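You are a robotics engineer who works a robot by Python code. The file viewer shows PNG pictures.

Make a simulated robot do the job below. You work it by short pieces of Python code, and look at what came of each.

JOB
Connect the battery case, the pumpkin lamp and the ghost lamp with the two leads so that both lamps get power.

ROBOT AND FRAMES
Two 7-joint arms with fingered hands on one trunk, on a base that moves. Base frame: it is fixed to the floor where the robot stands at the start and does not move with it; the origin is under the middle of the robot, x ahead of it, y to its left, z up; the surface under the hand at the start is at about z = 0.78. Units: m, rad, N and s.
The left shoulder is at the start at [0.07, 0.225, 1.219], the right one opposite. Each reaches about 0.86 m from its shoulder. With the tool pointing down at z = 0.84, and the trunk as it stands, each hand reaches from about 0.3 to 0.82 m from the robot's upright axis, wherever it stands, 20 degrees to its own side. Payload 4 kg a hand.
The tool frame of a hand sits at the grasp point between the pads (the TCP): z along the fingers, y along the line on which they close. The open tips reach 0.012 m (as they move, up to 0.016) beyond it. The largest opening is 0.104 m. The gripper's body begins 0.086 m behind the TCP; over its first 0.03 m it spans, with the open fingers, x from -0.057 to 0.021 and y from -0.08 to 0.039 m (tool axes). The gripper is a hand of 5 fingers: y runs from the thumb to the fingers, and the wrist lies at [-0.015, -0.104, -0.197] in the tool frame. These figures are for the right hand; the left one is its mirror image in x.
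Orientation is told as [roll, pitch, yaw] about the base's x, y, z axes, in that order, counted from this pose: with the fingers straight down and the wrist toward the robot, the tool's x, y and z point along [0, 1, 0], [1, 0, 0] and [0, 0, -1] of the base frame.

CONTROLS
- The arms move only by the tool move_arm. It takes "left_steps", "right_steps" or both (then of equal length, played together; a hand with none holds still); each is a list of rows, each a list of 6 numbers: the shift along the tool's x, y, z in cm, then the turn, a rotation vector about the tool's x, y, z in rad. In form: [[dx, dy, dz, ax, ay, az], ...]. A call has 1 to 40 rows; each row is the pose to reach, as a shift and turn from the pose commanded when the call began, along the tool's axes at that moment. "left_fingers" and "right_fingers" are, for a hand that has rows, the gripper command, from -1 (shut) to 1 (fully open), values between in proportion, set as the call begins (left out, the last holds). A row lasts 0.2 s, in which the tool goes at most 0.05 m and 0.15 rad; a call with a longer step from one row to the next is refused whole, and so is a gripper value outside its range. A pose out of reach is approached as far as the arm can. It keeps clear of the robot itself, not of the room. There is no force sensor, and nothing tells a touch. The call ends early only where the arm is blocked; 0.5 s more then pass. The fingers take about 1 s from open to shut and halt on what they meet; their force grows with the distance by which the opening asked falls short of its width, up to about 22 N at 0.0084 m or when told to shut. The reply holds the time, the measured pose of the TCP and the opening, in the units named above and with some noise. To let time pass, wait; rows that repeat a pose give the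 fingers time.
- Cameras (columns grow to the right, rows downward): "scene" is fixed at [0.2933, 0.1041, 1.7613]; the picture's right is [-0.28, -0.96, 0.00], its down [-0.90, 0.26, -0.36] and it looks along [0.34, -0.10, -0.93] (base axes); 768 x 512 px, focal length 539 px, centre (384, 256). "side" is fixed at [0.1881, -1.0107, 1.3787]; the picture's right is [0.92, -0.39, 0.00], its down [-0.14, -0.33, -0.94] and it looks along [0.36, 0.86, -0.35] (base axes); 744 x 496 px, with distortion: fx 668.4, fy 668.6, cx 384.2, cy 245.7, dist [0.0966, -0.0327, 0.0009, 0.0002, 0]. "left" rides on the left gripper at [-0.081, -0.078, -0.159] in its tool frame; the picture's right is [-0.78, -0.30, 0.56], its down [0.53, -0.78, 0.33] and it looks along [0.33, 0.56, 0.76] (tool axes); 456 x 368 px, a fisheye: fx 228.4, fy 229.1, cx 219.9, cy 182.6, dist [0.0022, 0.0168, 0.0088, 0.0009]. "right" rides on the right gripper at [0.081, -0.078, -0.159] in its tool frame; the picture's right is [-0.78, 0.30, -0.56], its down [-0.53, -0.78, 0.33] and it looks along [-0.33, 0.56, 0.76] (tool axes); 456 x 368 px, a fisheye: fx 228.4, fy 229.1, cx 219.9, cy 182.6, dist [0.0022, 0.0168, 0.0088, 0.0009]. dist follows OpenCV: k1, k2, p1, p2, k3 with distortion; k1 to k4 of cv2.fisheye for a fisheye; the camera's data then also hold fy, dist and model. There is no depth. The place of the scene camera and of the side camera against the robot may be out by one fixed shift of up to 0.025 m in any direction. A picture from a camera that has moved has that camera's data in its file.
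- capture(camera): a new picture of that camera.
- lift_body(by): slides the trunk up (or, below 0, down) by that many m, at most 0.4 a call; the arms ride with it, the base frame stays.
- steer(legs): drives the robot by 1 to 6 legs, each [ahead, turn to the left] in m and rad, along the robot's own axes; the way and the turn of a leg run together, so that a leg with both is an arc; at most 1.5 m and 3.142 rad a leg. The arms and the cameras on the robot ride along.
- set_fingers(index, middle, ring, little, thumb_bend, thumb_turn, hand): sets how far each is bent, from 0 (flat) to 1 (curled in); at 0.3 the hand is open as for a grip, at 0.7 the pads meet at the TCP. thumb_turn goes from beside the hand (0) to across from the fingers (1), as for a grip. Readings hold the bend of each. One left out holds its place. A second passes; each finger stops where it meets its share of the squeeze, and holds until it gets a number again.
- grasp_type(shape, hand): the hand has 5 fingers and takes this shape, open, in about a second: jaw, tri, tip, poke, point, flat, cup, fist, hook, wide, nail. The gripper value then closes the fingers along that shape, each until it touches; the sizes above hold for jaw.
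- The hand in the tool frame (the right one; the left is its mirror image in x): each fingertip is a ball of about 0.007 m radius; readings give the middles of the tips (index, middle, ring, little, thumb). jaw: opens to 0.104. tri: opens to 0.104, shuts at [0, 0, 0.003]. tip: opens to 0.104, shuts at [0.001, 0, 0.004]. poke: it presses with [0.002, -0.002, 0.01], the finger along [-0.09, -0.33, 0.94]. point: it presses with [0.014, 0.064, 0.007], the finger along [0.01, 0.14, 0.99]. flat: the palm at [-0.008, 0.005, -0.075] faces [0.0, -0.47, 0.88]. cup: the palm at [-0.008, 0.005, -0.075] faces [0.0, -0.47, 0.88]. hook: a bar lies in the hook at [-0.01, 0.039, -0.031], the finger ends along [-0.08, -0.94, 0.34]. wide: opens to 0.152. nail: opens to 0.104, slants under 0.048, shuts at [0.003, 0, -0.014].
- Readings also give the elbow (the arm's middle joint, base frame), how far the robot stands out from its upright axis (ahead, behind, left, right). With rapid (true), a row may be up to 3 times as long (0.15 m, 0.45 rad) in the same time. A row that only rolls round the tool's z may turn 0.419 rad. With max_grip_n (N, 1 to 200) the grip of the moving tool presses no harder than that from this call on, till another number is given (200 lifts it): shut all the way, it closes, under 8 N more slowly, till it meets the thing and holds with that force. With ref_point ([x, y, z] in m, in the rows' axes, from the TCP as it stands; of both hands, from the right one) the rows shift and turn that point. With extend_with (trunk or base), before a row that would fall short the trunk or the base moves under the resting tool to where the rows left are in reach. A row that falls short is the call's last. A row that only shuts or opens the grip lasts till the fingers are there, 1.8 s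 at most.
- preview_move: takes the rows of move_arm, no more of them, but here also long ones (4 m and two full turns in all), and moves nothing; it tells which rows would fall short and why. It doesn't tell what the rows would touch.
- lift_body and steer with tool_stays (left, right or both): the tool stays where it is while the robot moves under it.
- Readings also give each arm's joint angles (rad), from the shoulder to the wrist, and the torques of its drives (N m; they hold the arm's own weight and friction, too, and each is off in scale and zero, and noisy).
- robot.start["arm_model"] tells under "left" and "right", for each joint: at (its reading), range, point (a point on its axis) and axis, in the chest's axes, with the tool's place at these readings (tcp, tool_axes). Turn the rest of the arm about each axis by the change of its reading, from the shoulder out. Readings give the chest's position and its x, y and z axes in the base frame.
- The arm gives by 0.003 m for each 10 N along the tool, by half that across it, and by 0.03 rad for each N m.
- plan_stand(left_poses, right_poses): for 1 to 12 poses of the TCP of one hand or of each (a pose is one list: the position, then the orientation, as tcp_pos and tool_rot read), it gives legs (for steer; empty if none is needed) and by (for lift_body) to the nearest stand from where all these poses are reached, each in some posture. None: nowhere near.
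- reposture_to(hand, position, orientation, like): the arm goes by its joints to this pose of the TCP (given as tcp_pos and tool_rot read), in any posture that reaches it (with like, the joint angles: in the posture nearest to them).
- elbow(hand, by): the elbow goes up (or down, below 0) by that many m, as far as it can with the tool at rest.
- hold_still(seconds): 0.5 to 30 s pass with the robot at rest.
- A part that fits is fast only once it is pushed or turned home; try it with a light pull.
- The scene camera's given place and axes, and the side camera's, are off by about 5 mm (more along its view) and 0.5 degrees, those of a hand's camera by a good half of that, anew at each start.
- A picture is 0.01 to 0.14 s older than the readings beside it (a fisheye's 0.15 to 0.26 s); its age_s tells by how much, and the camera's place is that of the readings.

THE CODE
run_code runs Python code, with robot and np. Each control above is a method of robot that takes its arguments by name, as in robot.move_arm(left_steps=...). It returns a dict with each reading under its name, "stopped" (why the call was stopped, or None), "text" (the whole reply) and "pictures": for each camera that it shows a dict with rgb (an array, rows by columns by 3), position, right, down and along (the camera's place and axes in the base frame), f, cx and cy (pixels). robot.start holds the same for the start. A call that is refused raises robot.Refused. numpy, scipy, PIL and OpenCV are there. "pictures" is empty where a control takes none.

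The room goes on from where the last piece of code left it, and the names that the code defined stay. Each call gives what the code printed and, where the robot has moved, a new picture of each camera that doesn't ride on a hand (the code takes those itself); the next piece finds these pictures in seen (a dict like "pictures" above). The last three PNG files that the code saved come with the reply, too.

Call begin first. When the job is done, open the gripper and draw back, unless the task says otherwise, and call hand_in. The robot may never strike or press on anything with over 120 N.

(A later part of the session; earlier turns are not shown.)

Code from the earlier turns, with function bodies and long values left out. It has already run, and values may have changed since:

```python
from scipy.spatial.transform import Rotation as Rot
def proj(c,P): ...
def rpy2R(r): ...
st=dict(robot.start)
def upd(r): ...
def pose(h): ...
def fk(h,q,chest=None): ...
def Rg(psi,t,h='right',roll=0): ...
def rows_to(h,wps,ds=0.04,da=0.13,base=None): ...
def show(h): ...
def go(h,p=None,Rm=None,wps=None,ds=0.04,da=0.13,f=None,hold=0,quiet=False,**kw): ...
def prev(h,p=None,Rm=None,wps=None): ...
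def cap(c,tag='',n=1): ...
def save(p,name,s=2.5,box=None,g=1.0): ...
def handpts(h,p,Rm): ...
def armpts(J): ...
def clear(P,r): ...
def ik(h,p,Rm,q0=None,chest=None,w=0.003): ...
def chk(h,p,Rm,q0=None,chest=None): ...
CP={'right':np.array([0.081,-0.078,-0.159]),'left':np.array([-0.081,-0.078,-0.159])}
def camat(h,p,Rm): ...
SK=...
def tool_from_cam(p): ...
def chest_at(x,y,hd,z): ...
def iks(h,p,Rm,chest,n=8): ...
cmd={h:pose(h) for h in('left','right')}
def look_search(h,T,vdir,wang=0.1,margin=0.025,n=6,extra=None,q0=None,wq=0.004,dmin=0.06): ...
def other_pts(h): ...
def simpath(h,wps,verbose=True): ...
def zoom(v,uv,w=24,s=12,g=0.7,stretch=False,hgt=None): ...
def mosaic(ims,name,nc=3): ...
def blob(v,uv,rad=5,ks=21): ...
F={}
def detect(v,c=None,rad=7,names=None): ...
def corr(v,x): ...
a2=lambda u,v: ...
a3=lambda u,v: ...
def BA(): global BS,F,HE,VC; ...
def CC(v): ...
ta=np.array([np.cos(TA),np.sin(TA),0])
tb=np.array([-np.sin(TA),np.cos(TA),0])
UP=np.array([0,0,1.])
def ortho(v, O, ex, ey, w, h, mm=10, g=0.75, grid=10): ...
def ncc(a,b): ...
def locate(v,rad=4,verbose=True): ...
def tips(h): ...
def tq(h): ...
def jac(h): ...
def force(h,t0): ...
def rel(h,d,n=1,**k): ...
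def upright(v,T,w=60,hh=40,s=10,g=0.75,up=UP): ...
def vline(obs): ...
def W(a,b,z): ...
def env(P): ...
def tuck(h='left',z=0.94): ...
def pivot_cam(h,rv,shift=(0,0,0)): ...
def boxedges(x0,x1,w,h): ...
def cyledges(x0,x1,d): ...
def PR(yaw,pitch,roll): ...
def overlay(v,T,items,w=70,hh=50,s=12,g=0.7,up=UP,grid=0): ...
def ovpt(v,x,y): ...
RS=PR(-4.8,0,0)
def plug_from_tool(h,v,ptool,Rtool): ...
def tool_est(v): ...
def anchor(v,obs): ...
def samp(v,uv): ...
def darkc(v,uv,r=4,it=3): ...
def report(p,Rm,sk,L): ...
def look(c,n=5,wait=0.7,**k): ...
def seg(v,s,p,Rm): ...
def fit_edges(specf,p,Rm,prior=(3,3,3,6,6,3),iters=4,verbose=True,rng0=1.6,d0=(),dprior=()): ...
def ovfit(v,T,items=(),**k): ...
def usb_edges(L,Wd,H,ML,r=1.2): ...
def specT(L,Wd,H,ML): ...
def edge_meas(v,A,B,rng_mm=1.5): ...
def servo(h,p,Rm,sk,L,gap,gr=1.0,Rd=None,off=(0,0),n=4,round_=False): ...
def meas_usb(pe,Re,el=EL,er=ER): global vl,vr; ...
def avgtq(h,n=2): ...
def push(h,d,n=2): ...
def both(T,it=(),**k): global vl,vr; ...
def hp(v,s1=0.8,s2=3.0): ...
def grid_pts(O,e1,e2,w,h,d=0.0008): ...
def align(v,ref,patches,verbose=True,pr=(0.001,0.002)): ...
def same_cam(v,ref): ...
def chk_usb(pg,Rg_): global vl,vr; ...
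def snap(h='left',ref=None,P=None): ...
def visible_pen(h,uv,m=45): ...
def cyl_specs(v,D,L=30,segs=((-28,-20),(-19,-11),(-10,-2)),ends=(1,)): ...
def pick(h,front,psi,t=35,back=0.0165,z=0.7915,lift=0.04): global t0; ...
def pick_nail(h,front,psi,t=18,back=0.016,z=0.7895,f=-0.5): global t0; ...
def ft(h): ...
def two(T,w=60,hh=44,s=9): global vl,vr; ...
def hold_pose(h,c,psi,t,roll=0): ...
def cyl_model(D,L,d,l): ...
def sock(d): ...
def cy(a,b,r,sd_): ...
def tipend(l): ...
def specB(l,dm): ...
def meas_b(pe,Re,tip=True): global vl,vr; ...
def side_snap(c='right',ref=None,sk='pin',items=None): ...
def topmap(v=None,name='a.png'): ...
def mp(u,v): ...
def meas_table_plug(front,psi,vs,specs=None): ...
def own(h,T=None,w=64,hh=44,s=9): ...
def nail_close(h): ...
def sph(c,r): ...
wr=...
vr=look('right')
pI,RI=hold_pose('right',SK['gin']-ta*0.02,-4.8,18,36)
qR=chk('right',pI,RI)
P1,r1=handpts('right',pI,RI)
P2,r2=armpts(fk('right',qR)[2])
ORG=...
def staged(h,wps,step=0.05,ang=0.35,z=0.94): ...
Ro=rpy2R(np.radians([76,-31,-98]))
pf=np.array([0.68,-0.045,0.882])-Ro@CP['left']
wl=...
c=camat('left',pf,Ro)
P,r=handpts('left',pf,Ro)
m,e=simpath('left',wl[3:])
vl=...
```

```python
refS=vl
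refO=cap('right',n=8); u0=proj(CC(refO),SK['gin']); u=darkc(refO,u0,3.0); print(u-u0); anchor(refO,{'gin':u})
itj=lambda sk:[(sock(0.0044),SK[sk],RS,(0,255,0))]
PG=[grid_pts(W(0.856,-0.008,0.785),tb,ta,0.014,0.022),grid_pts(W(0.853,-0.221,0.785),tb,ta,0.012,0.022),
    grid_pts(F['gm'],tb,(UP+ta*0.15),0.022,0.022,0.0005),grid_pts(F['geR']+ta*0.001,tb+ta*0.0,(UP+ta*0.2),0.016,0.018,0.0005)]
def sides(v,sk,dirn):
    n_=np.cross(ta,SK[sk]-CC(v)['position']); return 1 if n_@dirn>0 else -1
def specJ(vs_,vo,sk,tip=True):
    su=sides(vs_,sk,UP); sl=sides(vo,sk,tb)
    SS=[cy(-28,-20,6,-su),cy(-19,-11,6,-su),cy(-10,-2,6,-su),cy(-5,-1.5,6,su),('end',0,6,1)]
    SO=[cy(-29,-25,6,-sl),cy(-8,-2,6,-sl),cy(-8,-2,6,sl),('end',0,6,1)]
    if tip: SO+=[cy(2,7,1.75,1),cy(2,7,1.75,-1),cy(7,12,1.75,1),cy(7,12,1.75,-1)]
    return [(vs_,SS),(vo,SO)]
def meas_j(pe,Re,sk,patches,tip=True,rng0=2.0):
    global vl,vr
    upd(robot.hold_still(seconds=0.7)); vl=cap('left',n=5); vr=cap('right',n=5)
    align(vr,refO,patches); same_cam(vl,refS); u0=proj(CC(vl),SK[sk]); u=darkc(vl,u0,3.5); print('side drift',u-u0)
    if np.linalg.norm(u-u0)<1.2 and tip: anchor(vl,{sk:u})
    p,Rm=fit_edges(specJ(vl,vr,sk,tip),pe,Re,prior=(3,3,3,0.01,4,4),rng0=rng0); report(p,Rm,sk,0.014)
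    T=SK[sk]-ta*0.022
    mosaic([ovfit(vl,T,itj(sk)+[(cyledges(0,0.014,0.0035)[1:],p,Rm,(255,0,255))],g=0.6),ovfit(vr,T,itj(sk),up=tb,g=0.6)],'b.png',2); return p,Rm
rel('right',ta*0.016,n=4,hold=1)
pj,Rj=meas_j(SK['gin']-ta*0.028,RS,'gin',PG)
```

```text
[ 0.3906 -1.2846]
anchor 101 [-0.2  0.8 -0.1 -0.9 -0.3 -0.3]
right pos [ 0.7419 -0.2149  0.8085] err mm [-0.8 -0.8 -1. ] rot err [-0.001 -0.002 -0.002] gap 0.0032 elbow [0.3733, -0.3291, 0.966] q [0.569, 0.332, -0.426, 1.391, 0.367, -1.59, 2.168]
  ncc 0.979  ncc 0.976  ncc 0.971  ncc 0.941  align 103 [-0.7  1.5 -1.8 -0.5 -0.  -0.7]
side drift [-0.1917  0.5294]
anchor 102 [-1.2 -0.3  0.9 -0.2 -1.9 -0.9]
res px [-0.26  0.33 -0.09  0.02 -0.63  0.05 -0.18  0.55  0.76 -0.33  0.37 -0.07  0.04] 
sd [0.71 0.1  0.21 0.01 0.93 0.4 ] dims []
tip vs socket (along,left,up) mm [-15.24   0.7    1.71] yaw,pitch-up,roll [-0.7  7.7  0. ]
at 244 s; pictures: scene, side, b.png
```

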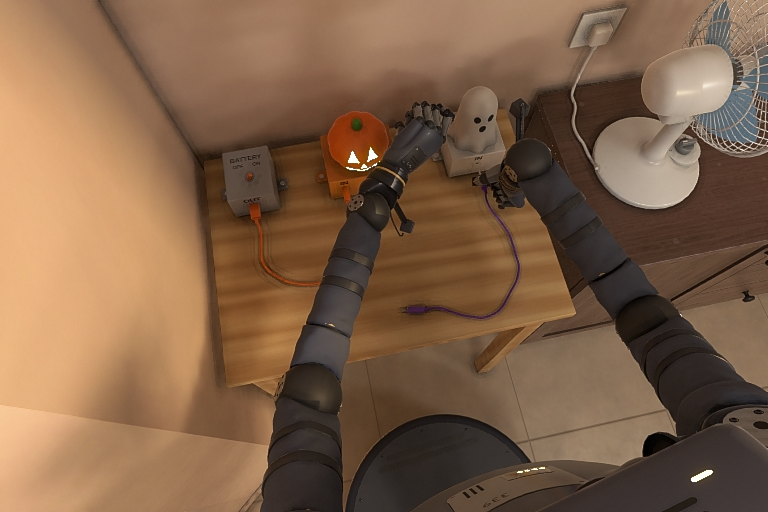

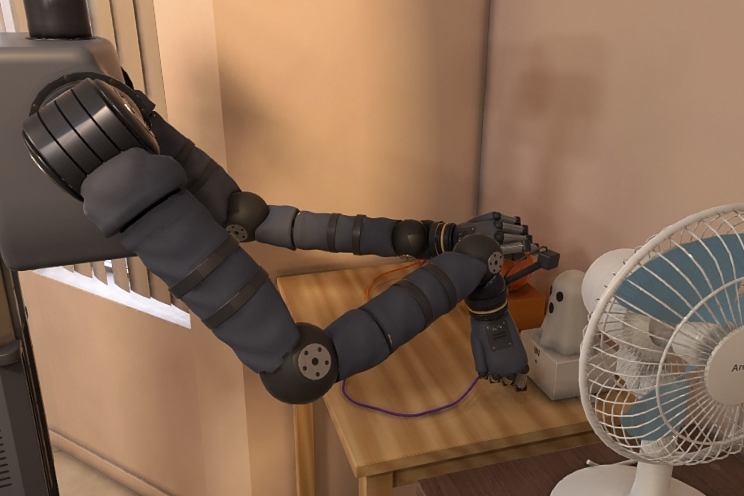

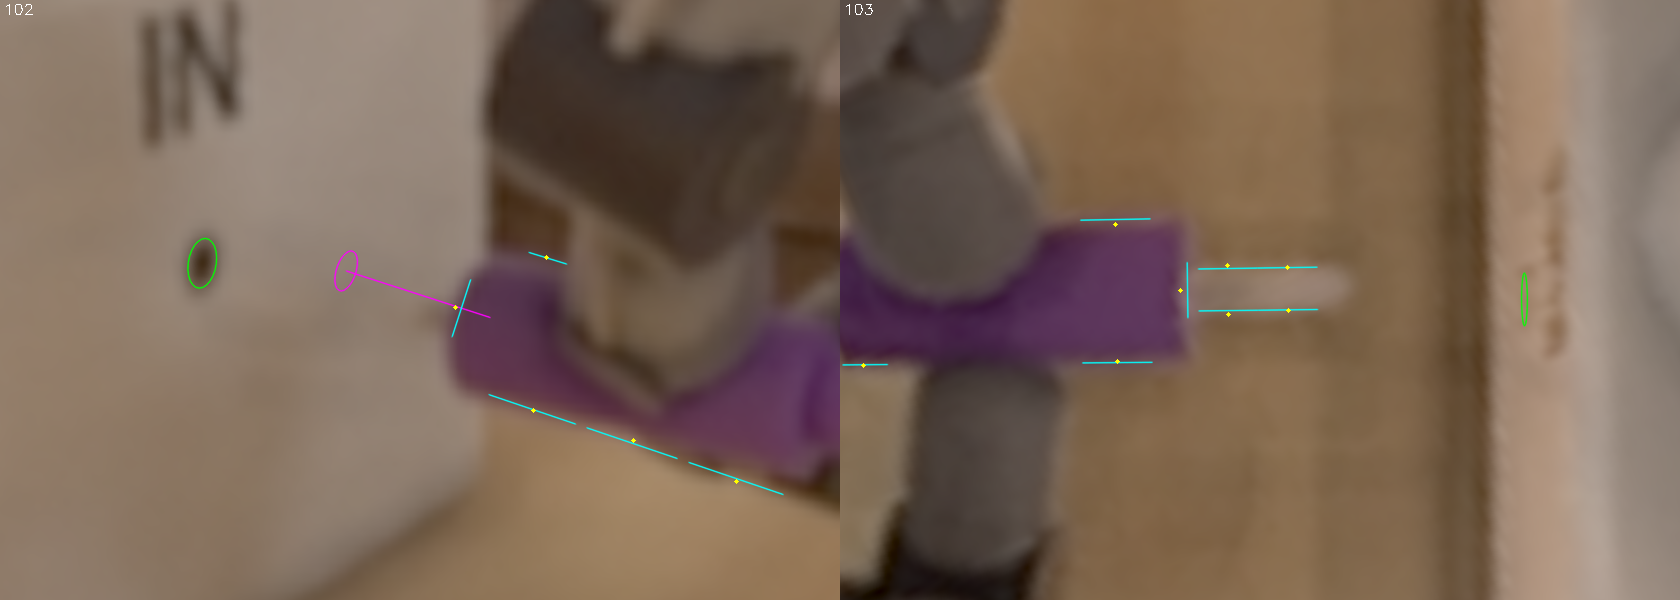

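```python
edge_rgb=edge_meas
def edge_purple(v,A,B,rng_mm=1.5):
    c=CC(v); a,b=proj(c,[A,B]); t=(b-a)/np.linalg.norm(b-a); n=np.array([-t[1],t[0]])
    pxmm=c['f']/np.linalg.norm(c['position']-A)/1000; R_=max(rng_mm*pxmm,1.0)
    s=np.arange(-R_-3,R_+3.001,0.1); pts=a+(b-a)*np.linspace(0,1,9)[:,None]
    prof=samp(v,pts[:,None,:]+s[None,:,None]*n).mean(0); pur=0.35*prof[:,0]+0.65*prof[:,2]-prof[:,1]
    if np.ptp(pur)<7: return edge_rgb(v,A,B,rng_mm)
    k_=24; g=np.abs(pur[k_:]-pur[:-k_]); ss=s[k_//2:-k_//2]
    i=np.where(np.abs(ss)<=R_,g,0).argmax(); wv=np.clip(g-0.7*g[i],0,None)*(np.abs(ss-ss[i])<1.6); o=(wv*ss).sum()/wv.sum()
    return (a+b)/2+np.clip(o,-R_,R_)*n,g[i]/100
def specJ(vs_,vo,sk,tip=True):
    su=sides(vs_,sk,UP); sl=sides(vo,sk,tb)
    SS=[cy(-28,-22,6,-su),cy(-22,-16,6,-su),cy(-14,-8,6,-su),cy(-8,-2,6,-su),cy(-4,-1.5,6,su),cy(-29,-26.5,6,su),('end',0,6,1)]
    SO=[cy(-29,-25,6,-sl),cy(-8,-2,6,-sl),cy(-8,-2,6,sl),('end',0,6,1)]
    if tip: SO+=[cy(2,7,1.75,1),cy(2,7,1.75,-1),cy(7,12,1.75,1),cy(7,12,1.75,-1)]
    return [(vs_,SS),(vo,SO)]
edge_meas=edge_purple
pj,Rj=fit_edges(specJ(vl,vr,'gin'),pj,PR(-5.3,5,0),prior=(3,3,3,0.01,4,4),rng0=2); report(pj,Rj,'gin',0.014)
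T=SK['gin']-ta*0.032
mosaic([ovfit(vl,T,itj('gin')+[(cyledges(0,0.014,0.0035)[1:],pj,Rj,(255,0,255))],g=0.8),ovfit(vr,T,itj('gin'),up=tb,g=0.6),overlay(vl,T,[],g=1.0),overlay(refS,T-ta*0.016,[],g=1.0)],'b.png',2)
```

```text
res px [ 0.12 -0.15  0.03  0.07 -0.06 -0.04 -0.12 -0.04  0.01  0.21  0.11 -0.32  0.38 -0.11  0.01] 
sd [0.17 0.09 0.15 0.01 0.48 0.38] dims []
tip vs socket (along,left,up) mm [-14.84   0.9    0.28] yaw,pitch-up,roll [-0.3  3.7 -0. ]
at 244 s; pictures: b.png
```

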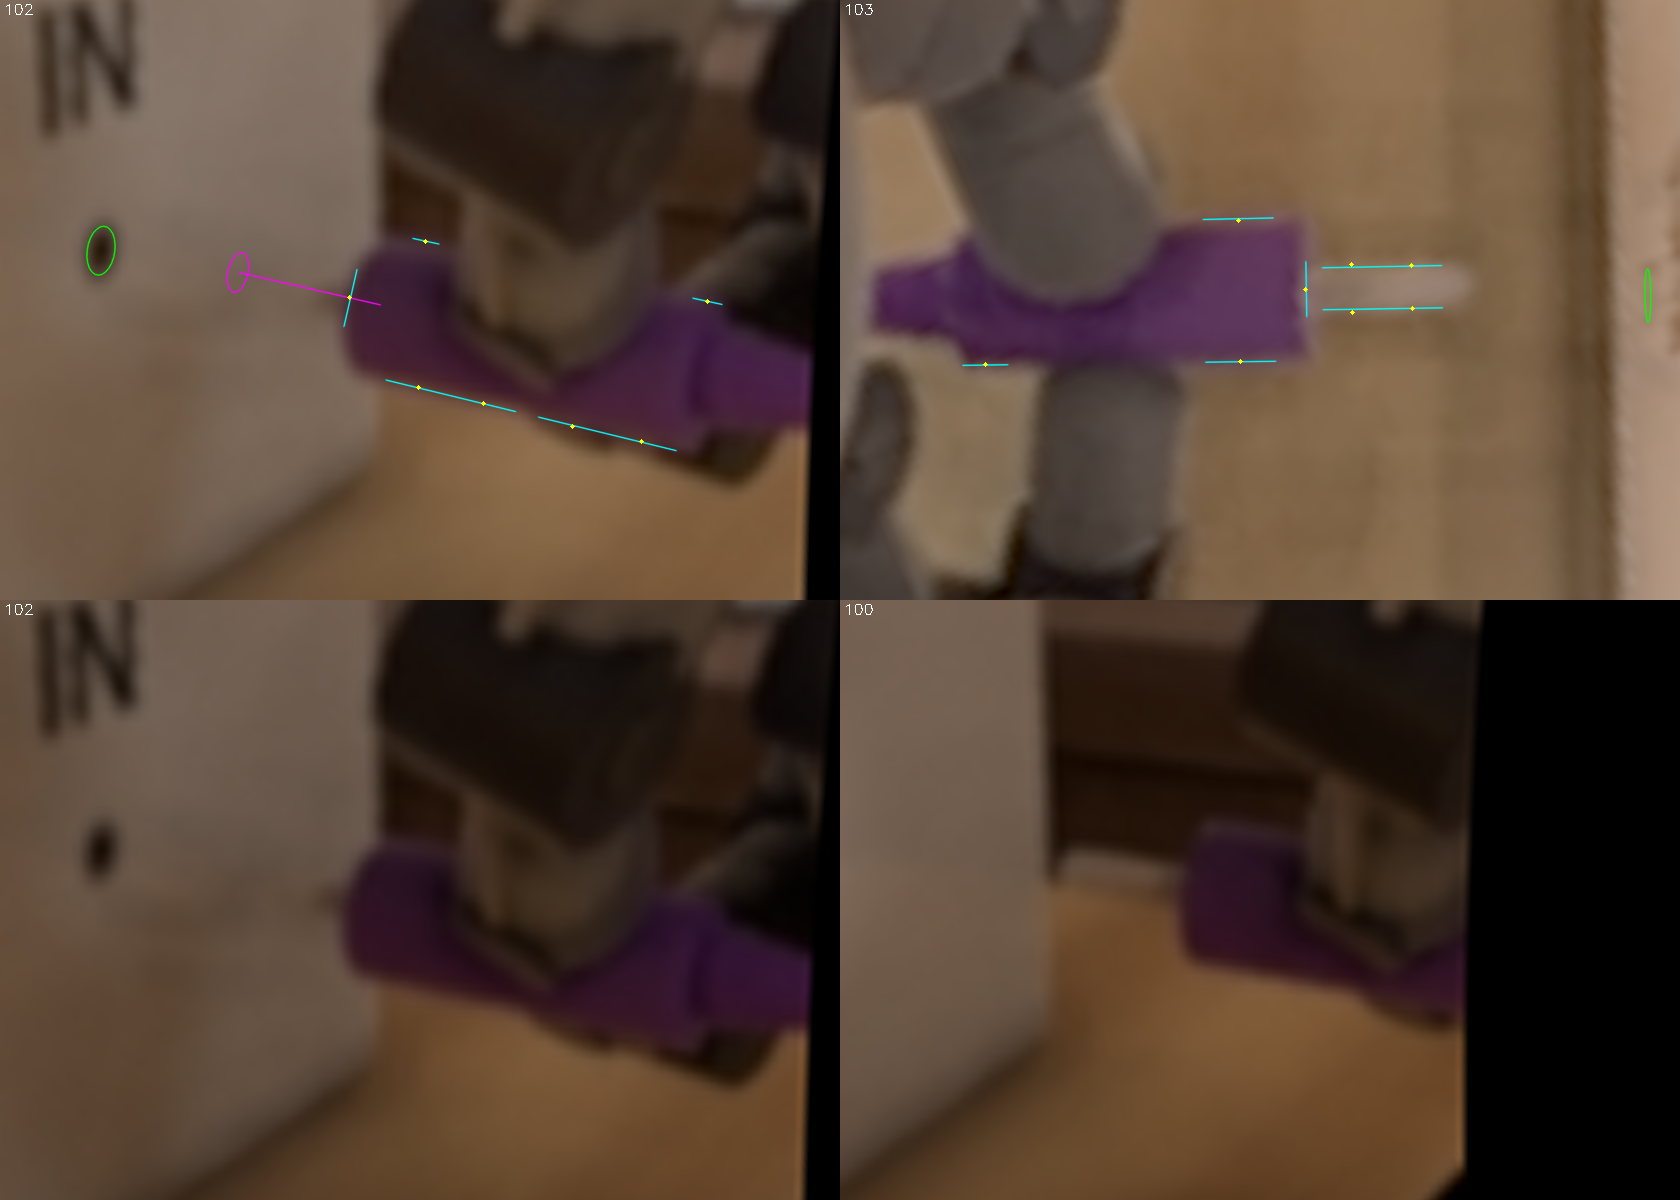

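```python
pe,Re=servo('right',pj,Rj,'gin',0.014,0.0045,gr=0.85,round_=True)
pj,Rj=meas_j(pe,Re,'gin',PG,tip=True)
P,r=handpts('right',cmd['right'][0]+ta*0.021,cmd['right'][1]); d=env(P); print({k_:(np.round((d[k_]-r).min(),3),int((d[k_]-r).argmin())) for k_ in('ghost','gbox','table')})
```

```text
right pos [ 0.752  -0.2172  0.8098] err mm [-0.3 -1.2 -1. ] rot err [ 0.002 -0.     0.001] gap 0.0032 elbow [0.3919, -0.3167, 0.9758] q [0.637, 0.311, -0.424, 1.293, 0.393, -1.618, 2.126]
  ncc 0.957  ncc 0.959  ncc 0.644  ncc 0.351  align 105 [-0.6  0.8 -0.1 -0.2 -0.  -0. ]
side drift [-0.0913  0.3669]
anchor 104 [-1.3 -0.2  1.  -0.3 -2.  -0.9]
res px [ 0.05 -0.08  0.18  0.24 -0.78 -0.1  -0.34 -0.03  0.02  0.18  0.25 -0.67  0.53 -0.47  0.1 ] 
sd [0.29 0.12 0.28 0.01 0.75 0.44] dims []
tip vs socket (along,left,up) mm [-3.61 -0.45  0.76] yaw,pitch-up,roll [-0.1 -0.1 -0. ]
{'ghost': (np.float64(0.017), 13), 'gbox': (np.float64(0.007), 14), 'table': (np.float64(0.026), 7)}
at 246 s; pictures: scene, side, b.png
```

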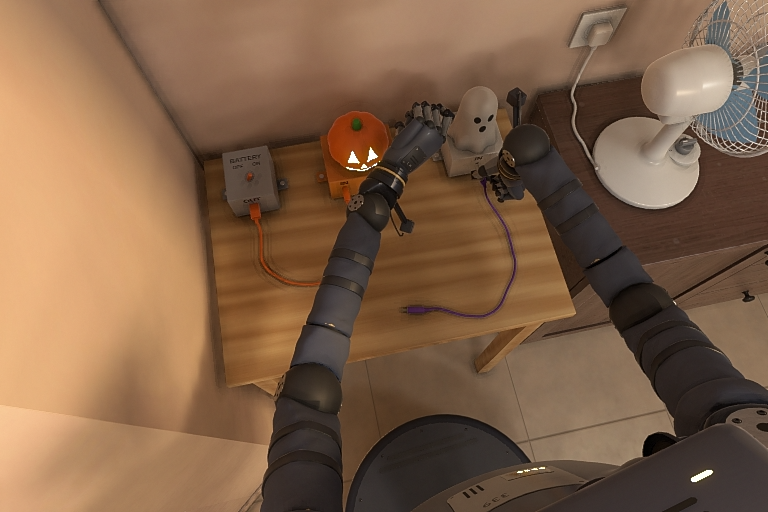

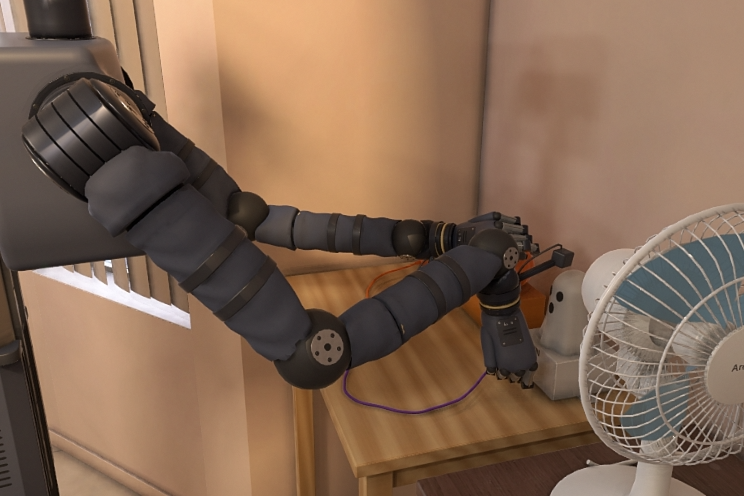

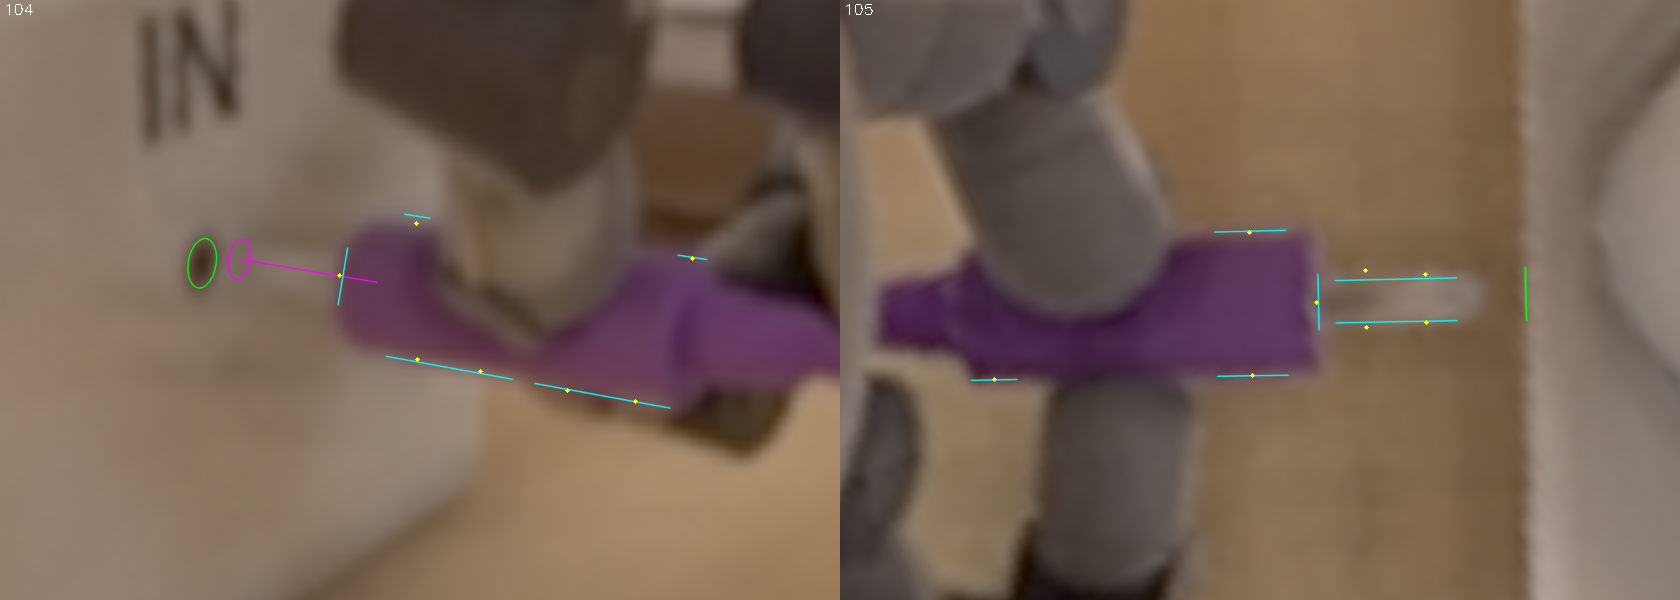

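```python
rel('right',ta*0.0015+tb*0.0003-UP*0.0006,n=2,hold=1,quiet=True)
t0=avgtq('right'); pz=pose('right')[0]; cz=cmd['right'][0].copy(); refS=vl
def ss(sk): return side_snap('left',refS,sk,itj(sk))
ims=[]
for i in range(4):
    push('right',0.002); ims.append(ss('gin'))
    if (RS.T@force('right',t0))[0]<-4: break
mosaic(ims,'b.png',2)
```

```text
cmd [2. 0. 0.] meas [ 0.7 -1.2 -1.1] F [-0.2 -0.3 -0. ] tips [0.0037, 0.0081, -0.013] [0.0028, -0.0125, -0.0147]
cmd [4. 0. 0.] meas [ 3.7 -0.7  0.5] F [-0.5 -0.3 -0. ] tips [0.0037, 0.0081, -0.013] [0.0026, -0.0124, -0.0152]
cmd [6. 0. 0.] meas [ 3.1 -0.6 -0.7] F [-1.5  0.  -0. ] tips [0.0037, 0.0081, -0.013] [0.003, -0.0127, -0.0153]
cmd [8. 0. 0.] meas [ 5.  -0.6  0.2] F [-2.5  0.1 -2.4] tips [0.0037, 0.0081, -0.013] [0.0036, -0.0119, -0.0148]
at 252 s; pictures: scene, side, b.png
```

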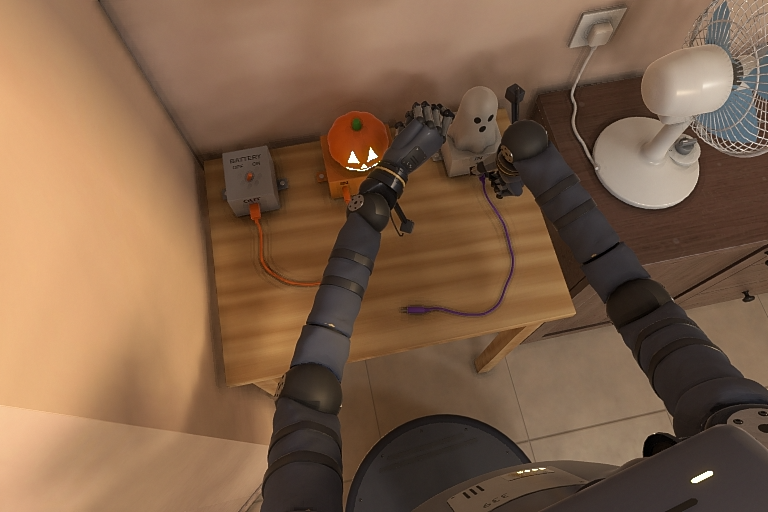

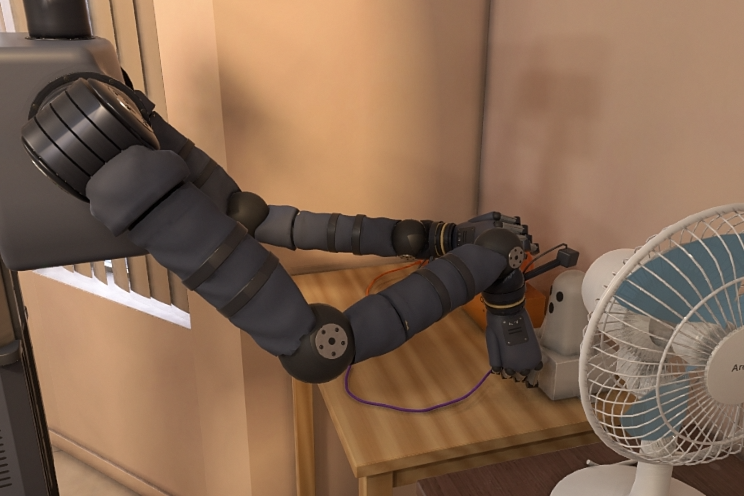

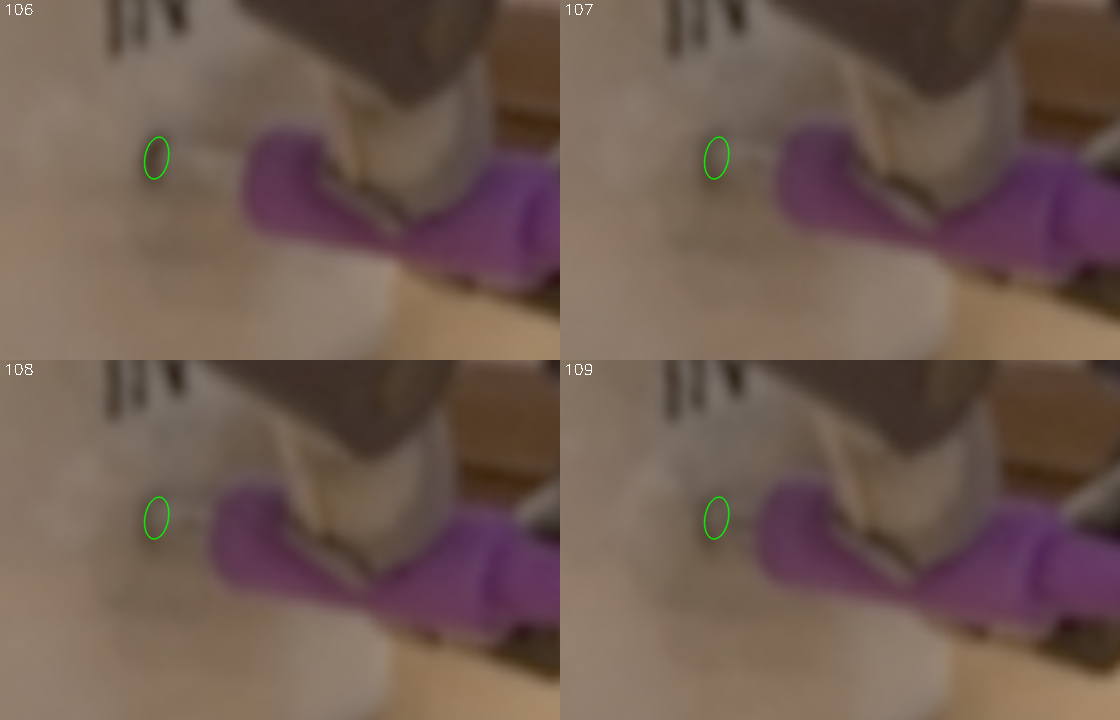

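```python
ims=[]
for i in range(6):
    push('right',0.0022); ims.append(ss('gin'))
    if (RS.T@force('right',t0))[0]<-12: break
mosaic(ims,'b.png',3)
```

```text
cmd [10.2  0.   0. ] meas [ 7.4 -0.6  0.4] F [-2.9 -0.2 -0.6] tips [0.0037, 0.0081, -0.013] [0.0036, -0.0119, -0.0148]
cmd [12.4  0.   0. ] meas [ 7.7 -0.9 -0.6] F [-4.9  0.3 -0.1] tips [0.0037, 0.0081, -0.013] [0.0026, -0.0131, -0.015]
cmd [14.6  0.   0. ] meas [ 9.6 -1.7 -0.4] F [-6.3 -0.5 -1.1] tips [0.0037, 0.0081, -0.013] [0.0021, -0.0126, -0.0155]
cmd [16.8  0.   0. ] meas [11.4 -1.2 -0.6] F [-8.6 -0.7 -0.8] tips [0.0037, 0.0081, -0.013] [0.0021, -0.0126, -0.0155]
cmd [19.  0.  0.] meas [15.9 -0.6 -0.5] F [-7.5 -0.8 -0.8] tips [0.0039, 0.007, -0.0129] [0.0002, -0.0117, -0.0156]
cmd [21.2  0.   0. ] meas [16.6 -1.1 -0.9] F [-7.6  0.3 -0.7] tips [0.0039, 0.007, -0.0129] [0.0015, -0.0127, -0.0145]
at 260 s; pictures: scene, side, b.png
```

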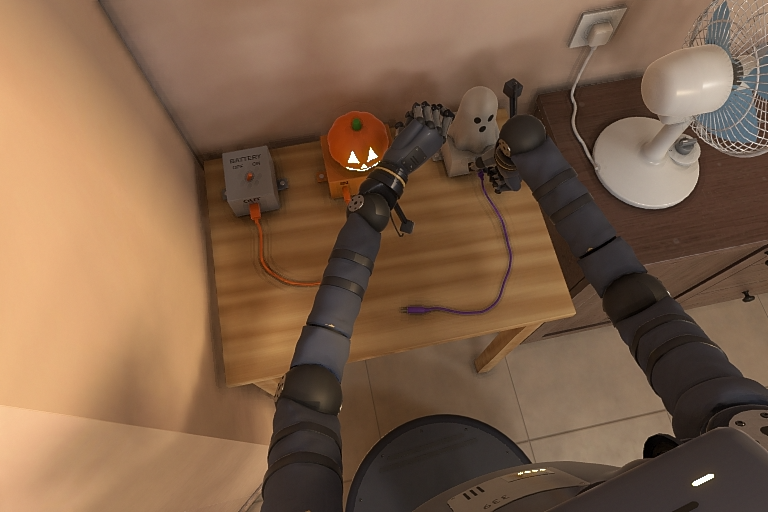

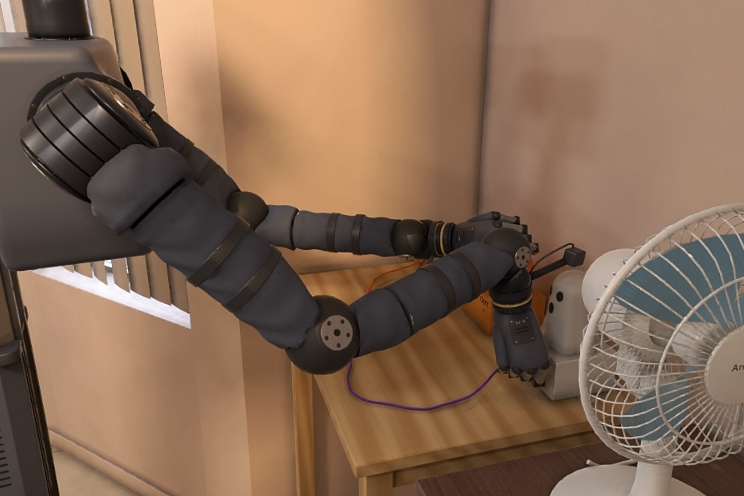

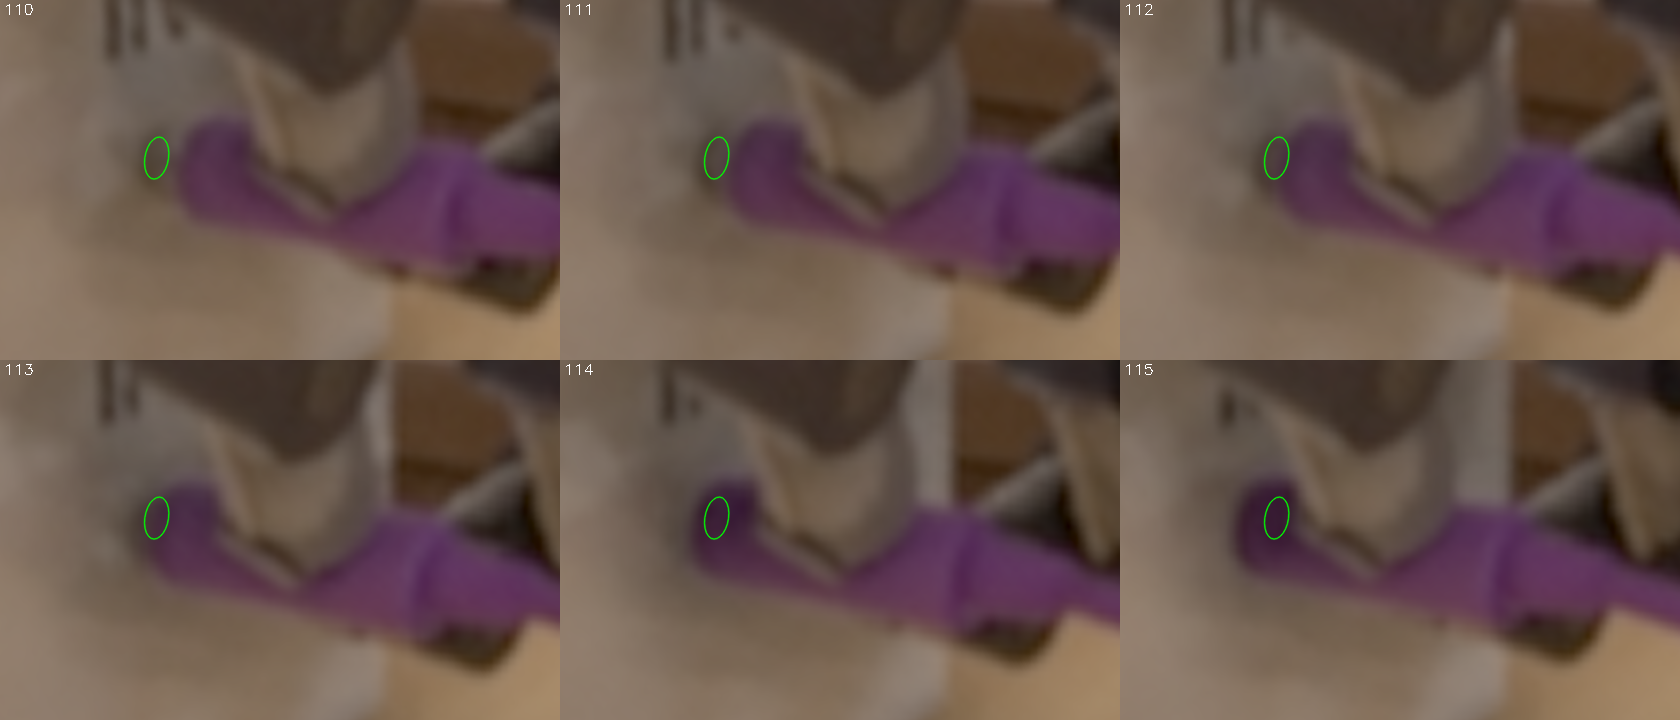

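```python
upd(robot.hold_still(seconds=0.5)); show('right'); print(np.round(RS.T@force('right',t0),1),np.round(RS.T@(cmd['right'][0]-cz)*1000,1))
ims=[ss('gin')]
for i in range(2):
    push('right',0.0013); ims.append(ss('gin'))
    if (RS.T@force('right',t0))[0]<-11: break
mosaic(ims,'b.png',3)
```

```text
right pos [ 0.7715 -0.2187  0.8089] err mm [-3.5 -1.1 -1.3] rot err [ 0.003 -0.001  0.001] gap 0.004 elbow [0.4073, -0.3106, 0.9867] q [0.696, 0.283, -0.428, 1.176, 0.386, -1.576, 2.094]
[-8.   0.3 -0.7] [21.2  0.   0. ]
cmd [22.5  0.   0. ] meas [16.7 -1.1 -0.9] F [-9.6  0.6 -1.1] tips [0.0039, 0.007, -0.0129] [0.0015, -0.0127, -0.0145]
cmd [23.8  0.   0. ] meas [16.8 -1.  -0.9] F [-13.4  -0.2   0.9] tips [0.0039, 0.007, -0.0129] [0.0024, -0.0115, -0.0151]
at 264 s; pictures: scene, side, b.png
```

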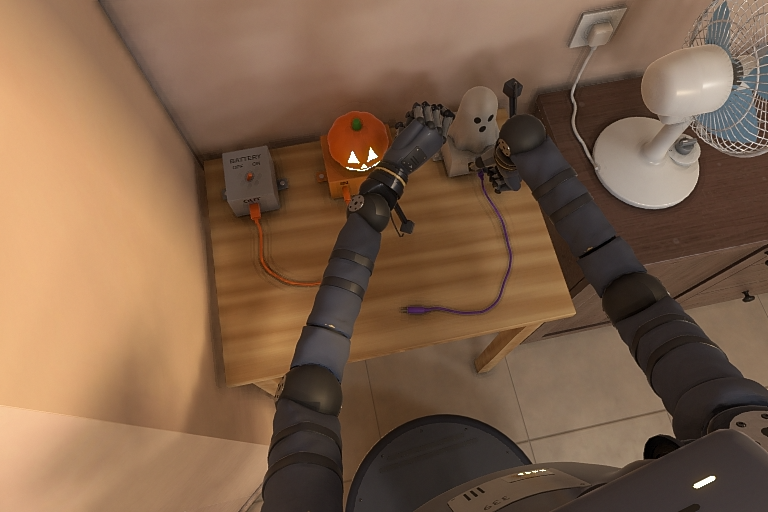

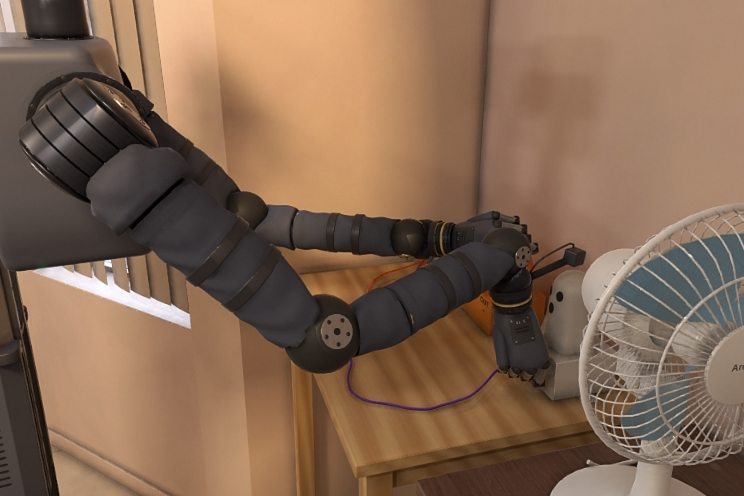

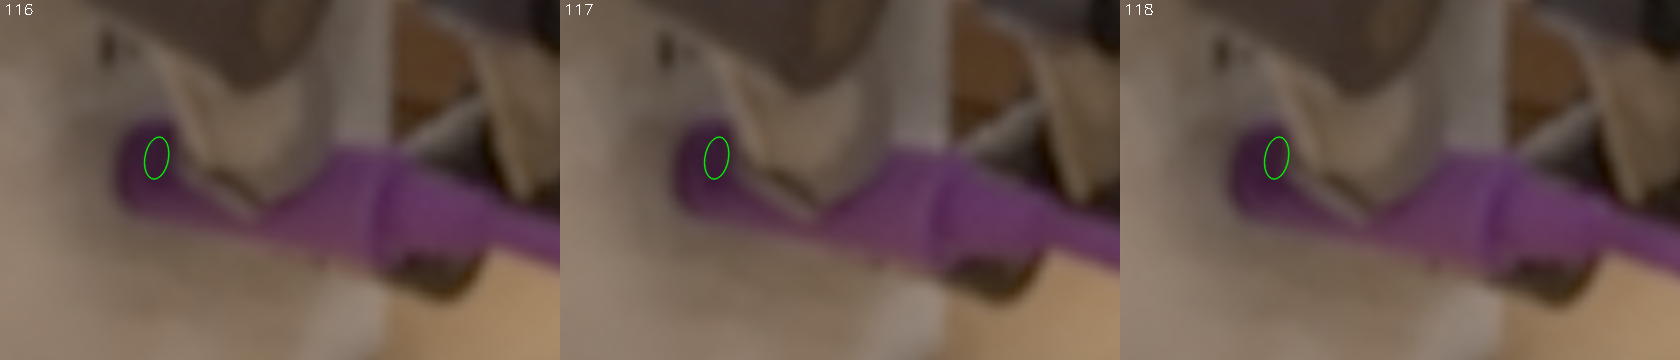

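```python
ims=[]
c_home=(RS.T@(cmd['right'][0]-cz))[0]
push('right',-0.004); push('right',-0.003)
for i in range(4):
    if (RS.T@force('right',t0))[0]>1.8: break
    push('right',-0.001)
ims.append(ss('gin'))
push('right',c_home-0.002-(RS.T@(cmd['right'][0]-cz))[0]); ims.append(ss('gin')); push('right',-0.0045)
go('right',cmd['right'][0],f=-0.45,hold=3); print(st['right_fingertips'])
zt=cmd['right'][1][:,2]
rel('right',-zt*0.03-ta*0.004,n=5,hold=1); ims.append(ss('gin'))
rel('right',-ta*0.045+UP*0.035,n=3,hold=1); ims.append(ss('gin'))
mosaic(ims,'b.png',2)
```

```text
cmd [19.8  0.   0. ] meas [16.7 -1.  -0.8] F [-7.  -0.1 -0.4] tips [0.0039, 0.007, -0.0129] [0.0024, -0.0115, -0.0151]
cmd [16.8  0.   0. ] meas [15.7  0.2  0.5] F [-0.2 -1.3 -0.9] tips [0.0039, 0.007, -0.0129] [0.0037, -0.0118, -0.0147]
cmd [15.8  0.   0. ] meas [15.3  0.3  0.6] F [ 2.8 -0.2 -0.8] tips [0.0039, 0.007, -0.0129] [0.0037, -0.0118, -0.0147]
cmd [21.8  0.   0. ] meas [15.5 -1.4  0.2] F [-8.6  0.3  1.3] tips [0.0041, 0.0077, -0.0132] [0.0037, -0.0118, -0.0147]
cmd [17.3  0.   0. ] meas [15.3 -1.3  0.6] F [-1.1 -0.3 -1.4] tips [0.0032, 0.0068, -0.013] [0.0037, -0.0118, -0.0147]
right pos [ 0.772  -0.2173  0.8097] err mm [ 0.9 -0.1 -0.5] rot err [0.003 0.    0.   ] gap 0.0289 elbow [0.4061, -0.314, 0.9866] q [0.698, 0.295, -0.445, 1.187, 0.403, -1.576, 2.108]
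[[0.0015, 0.0208, -0.015], [-0.0087, -0.0035, -0.048], [-0.0252, -0.0067, -0.0554], [-0.0359, -0.0094, -0.0621], [0.0014, -0.0221, -0.0148]]
right pos [ 0.7585 -0.2333  0.8333] err mm [ 0.7 -0.3 -0.5] rot err [ 0.003 -0.001 -0.001] gap 0.0289 elbow [0.397, -0.3281, 0.9869] q [0.67, 0.344, -0.414, 1.306, 0.428, -1.656, 2.108]
right pos [ 0.7121 -0.231   0.8664] err mm [-0.9 -1.8 -2.4] rot err [ 0.002  0.001 -0.001] gap 0.0289 elbow [0.373, -0.3468, 0.9697] q [0.579, 0.394, -0.37, 1.58, 0.452, -1.822, 2.175]
at 273 s; pictures: scene, side, b.png
```

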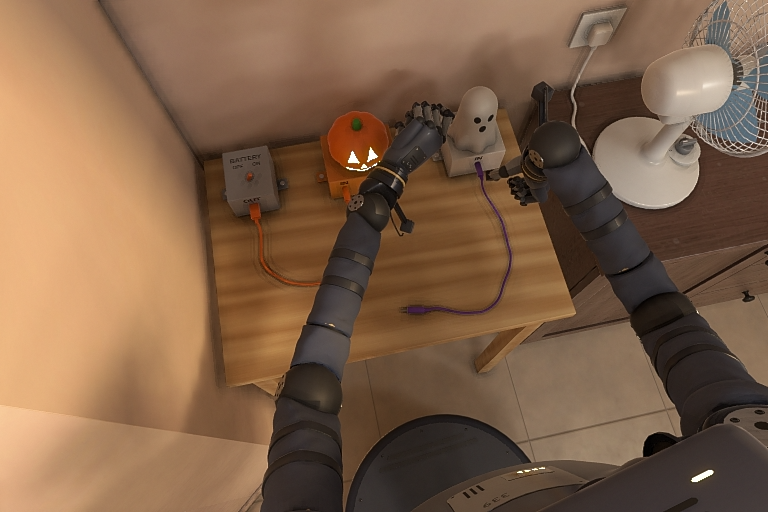

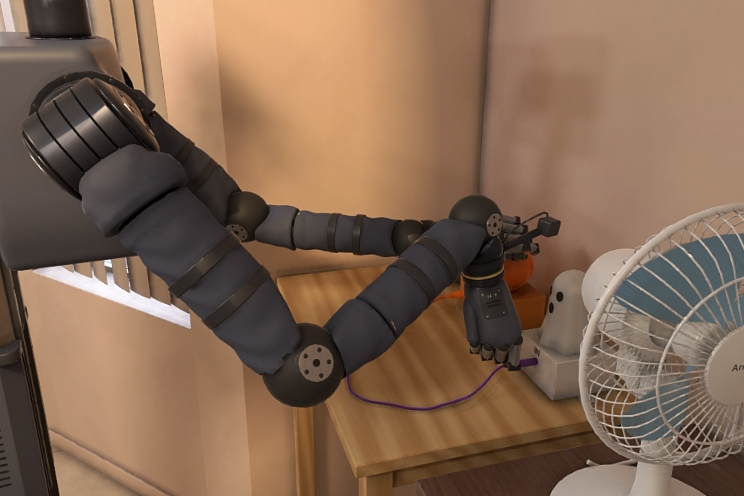

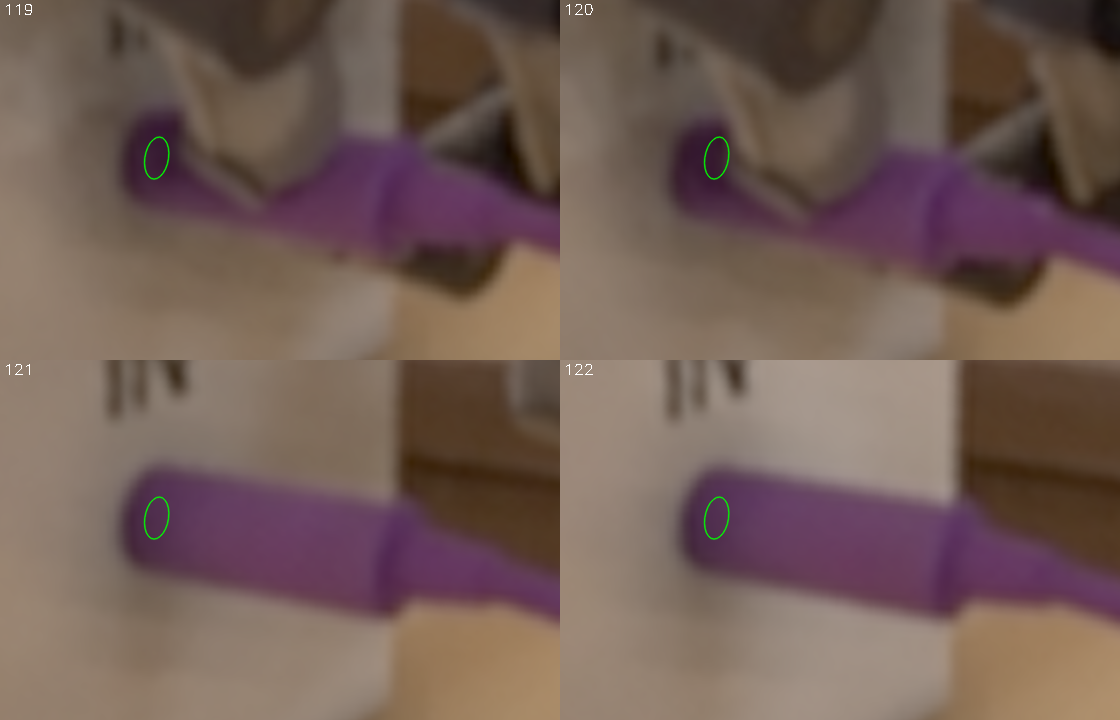

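```python
F.pop('gin',None)
for roll in (25,35,45):
    pI,RI=hold_pose('right',SK['pout']-ta*0.017,-4.8,15,roll); P,r=handpts('right',pI,RI); d=env(P)
    print(roll,'cam',np.round(RS.T@P[15],3),{k_:(np.round((d[k_]-r).min(),3),int((d[k_]-r).argmin())) for k_ in('pump','pbox','table')}); qR=chk('right',pI,RI)
pI,RI=hold_pose('right',SK['pout']-ta*0.017,-4.8,15,36); qR=chk('right',pI,RI)
P1,r1=handpts('right',pI,RI);P2,r2=armpts(fk('right',qR)[2])
res=look_search('left',SK['pout']-ta*0.005,tb-ta*0.5+UP*0.3,wang=0.2,n=8,extra=(np.r_[P1,P2,ORG],np.r_[r1,r2,[0.005]*6]),margin=0.033,wq=0.006)
```

```text
25 cam [0.825 0.035 1.014] {'pump': (np.float64(0.013), 13), 'pbox': (np.float64(0.009), 11), 'table': (np.float64(0.028), 11)}
right ik err 0.0001 q [ 0.91 -0.14 -0.68  0.77  0.14 -1.56  2.35] elb [ 0.4549 -0.1672  1.0317] hand (0.0093, 'pbox', 11) arm (0.0784, 'pump', 10)
35 cam [0.825 0.001 1.012] {'pump': (np.float64(0.016), 13), 'pbox': (np.float64(0.009), 11), 'table': (np.float64(0.026), 11)}
right ik err 0.0001 q [ 0.84 -0.08 -0.6   0.9   0.23 -1.52  2.32] elb [ 0.4446 -0.1888  1.0128] hand (0.0093, 'pbox', 11) arm (0.0856, 'pump', 10)
45 cam [ 0.825 -0.031  1.004] {'pump': (np.float64(0.02), 13), 'pbox': (np.float64(0.009), 11), 'table': (np.float64(0.018), 7)}
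right ik err 0.0001 q [ 0.78 -0.03 -0.51  0.98  0.33 -1.45  2.27] elb [ 0.4331 -0.2046  0.9973] hand (0.0093, 'pbox', 11) arm (0.0945, 'pump', 10)
right ik err 0.0001 q [ 0.84 -0.07 -0.59  0.91  0.24 -1.51  2.31] elb [ 0.4434 -0.1906  1.0111] hand (0.0093, 'pbox', 11) arm (0.0864, 'pump', 10)
0.3061 q [ 1.14  0.07 -1.1   0.69 -1.4   0.79 -0.16] p [ 0.872 -0.077  0.944] [  80.   51. -139.] cam [0.827 0.11  0.973] d 0.212 ang 42 cl -0.01 [200.  54.] elb [0.49 0.23 1.09]
0.0094 q [ 0.53  0.14 -0.43  1.26 -1.08  0.28  0.3 ] p [0.857 0.048 0.976] [ 83. -25. -90.] cam [0.69  0.094 0.887] d 0.181 ang 18 cl 0.032 [397.  60.] elb [0.37 0.26 0.95]
0.0088 q [ 0.49  0.22 -0.85  1.35  1.63 -0.69  2.16] p [ 0.658 -0.127  0.877] [ 143.   66. -108.] cam [0.69  0.065 0.878] d 0.157 ang 25 cl 0.031 [399.  60.] elb [0.35 0.28 0.94]
0.0398 q [ 0.9   0.2  -0.79  0.64 -1.09  0.22 -0.37] p [0.953 0.14  0.897] [ 97.  34. -83.] cam [0.792 0.242 0.858] d 0.28 ang 22 cl 0.018 [49. 58.] elb [0.45 0.28 1.03]
0.0647 q [ 0.42 -0.   -0.88  1.35 -0.14 -0.4  -0.31] p [ 0.707 -0.135  0.82 ] [ 46. -21. -76.] cam [ 0.519 -0.088  0.84 ] d 0.284 ang 79 cl 0.028 [204. 323.] elb [0.33 0.21 0.92]
0.0091 q [ 0.54  0.14 -0.54  1.12 -0.67 -0.4   0.79] p [0.865 0.126 0.834] [ 21. -38. -20.] cam [0.693 0.049 0.881] d 0.147 ang 29 cl 0.031 [411.  69.] elb [0.37 0.26 0.95]
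0.0204 q [ 0.28  0.   -0.25  1.38 -0.34 -0.49  1.23] p [0.8   0.104 0.82 ] [-44. -18.  34.] cam [0.665 0.075 0.958] d 0.22 ang 34 cl 0.03 [376. 252.] elb [0.3  0.22 0.91]
0.463 q [ 0.06  0.12 -0.81  0.55 -0.47  0.61 -0.51] p [0.442 0.035 0.473] [ 43.  -8. -98.] cam [0.289 0.145 0.523] d 0.617 ang 64 cl 0.027 [ 45. 291.] elb [0.22 0.25 0.89]
at 273 s; pictures: none, as the robot has not moved
```

```python
Ro=rpy2R(np.radians([82,-25,-97])); pf=np.array([0.688,0.135,0.89])-Ro@CP['left']; print(pf)
c=camat('left',pf,Ro); print(proj(c,SK['pout']),proj(c,SK['pout']-ta*0.06))
P,r=handpts('left',pf,Ro); print(clear(P,r),((np.linalg.norm(P[:,None]-P1[None],axis=2)-r1[None]).min(1)-r).min())
wl=[((0.83,-0.11,1.01),rpy2R(np.radians([80,-28,-97]))),(pf+[-0.005,0,0.035],Ro),(pf,Ro)]
m,e=simpath('left',wl)
rows_,_=rows_to('left',wl,0.02,0.1); p0_,Ra_=cmd['left']
hc=min(clear(*handpts('left',p0_+Ra_@np.array(rw[:3])/100,Ra_@Rot.from_rotvec(rw[3:]).as_matrix()))[0] for rw in rows_); print('hand clearance',hc)
if hc>0.028 and e<0.003:
    staged('left',wl,step=0.04); chk('left',*pose('left'))
    for n_ in ('geL','geR','gm'): F.pop(n_,None)
    vl=look('left'); save(vl,'a.png')
```

```text
[0.8498 0.0686 0.9756]
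[383.0689  67.606 ] [384.5614  -1.9458]
(0.0451, 'pump', 11) 0.05676398385443017
left 10 rows ik 0.0 hand (0.0414, 'pump', 14, 'row', 4) arm (-0.0432, 'left', 4, 'row', 7) other (0.102, 'row', 1) q [ 0.65  0.37 -0.7   1.24 -0.48  0.32  0.02] elb [0.39 0.33 0.98]
hand clearance 0.0404
(0.0472, 'left', 4) -> (0.1008, 'left', 3)
(0.0521, 'left', 4) -> (0.0696, 'left', 4)
(0.035, 'left', 4) -> (0.0537, 'left', 4)
(0.017, 'left', 4) -> (0.0349, 'left', 4)
(0.0457, 'left', 4) -> (0.0815, 'left', 4)
left pos [0.8504 0.0676 0.9747] err mm [ 0.6 -1.  -0.9] rot err [-0.003  0.002  0.   ] gap 0.0291 elbow [0.3643, 0.2265, 0.9409] q [0.501, 0.009, -0.086, 1.232, -1.471, 0.677, 0.499]
left ik err 0.0 q [ 0.5   0.01 -0.09  1.24 -1.47  0.67  0.5 ] elb [0.364  0.2268 0.9386] hand (0.0437, 'pump', 11) arm (0.0815, 'left', 4)
view 123 left corr [-1.6 -0.1  1.5 -0.8 -2.6 -1. ] {'pout': 0.07}
at 285 s; pictures: scene, side, a.png
```

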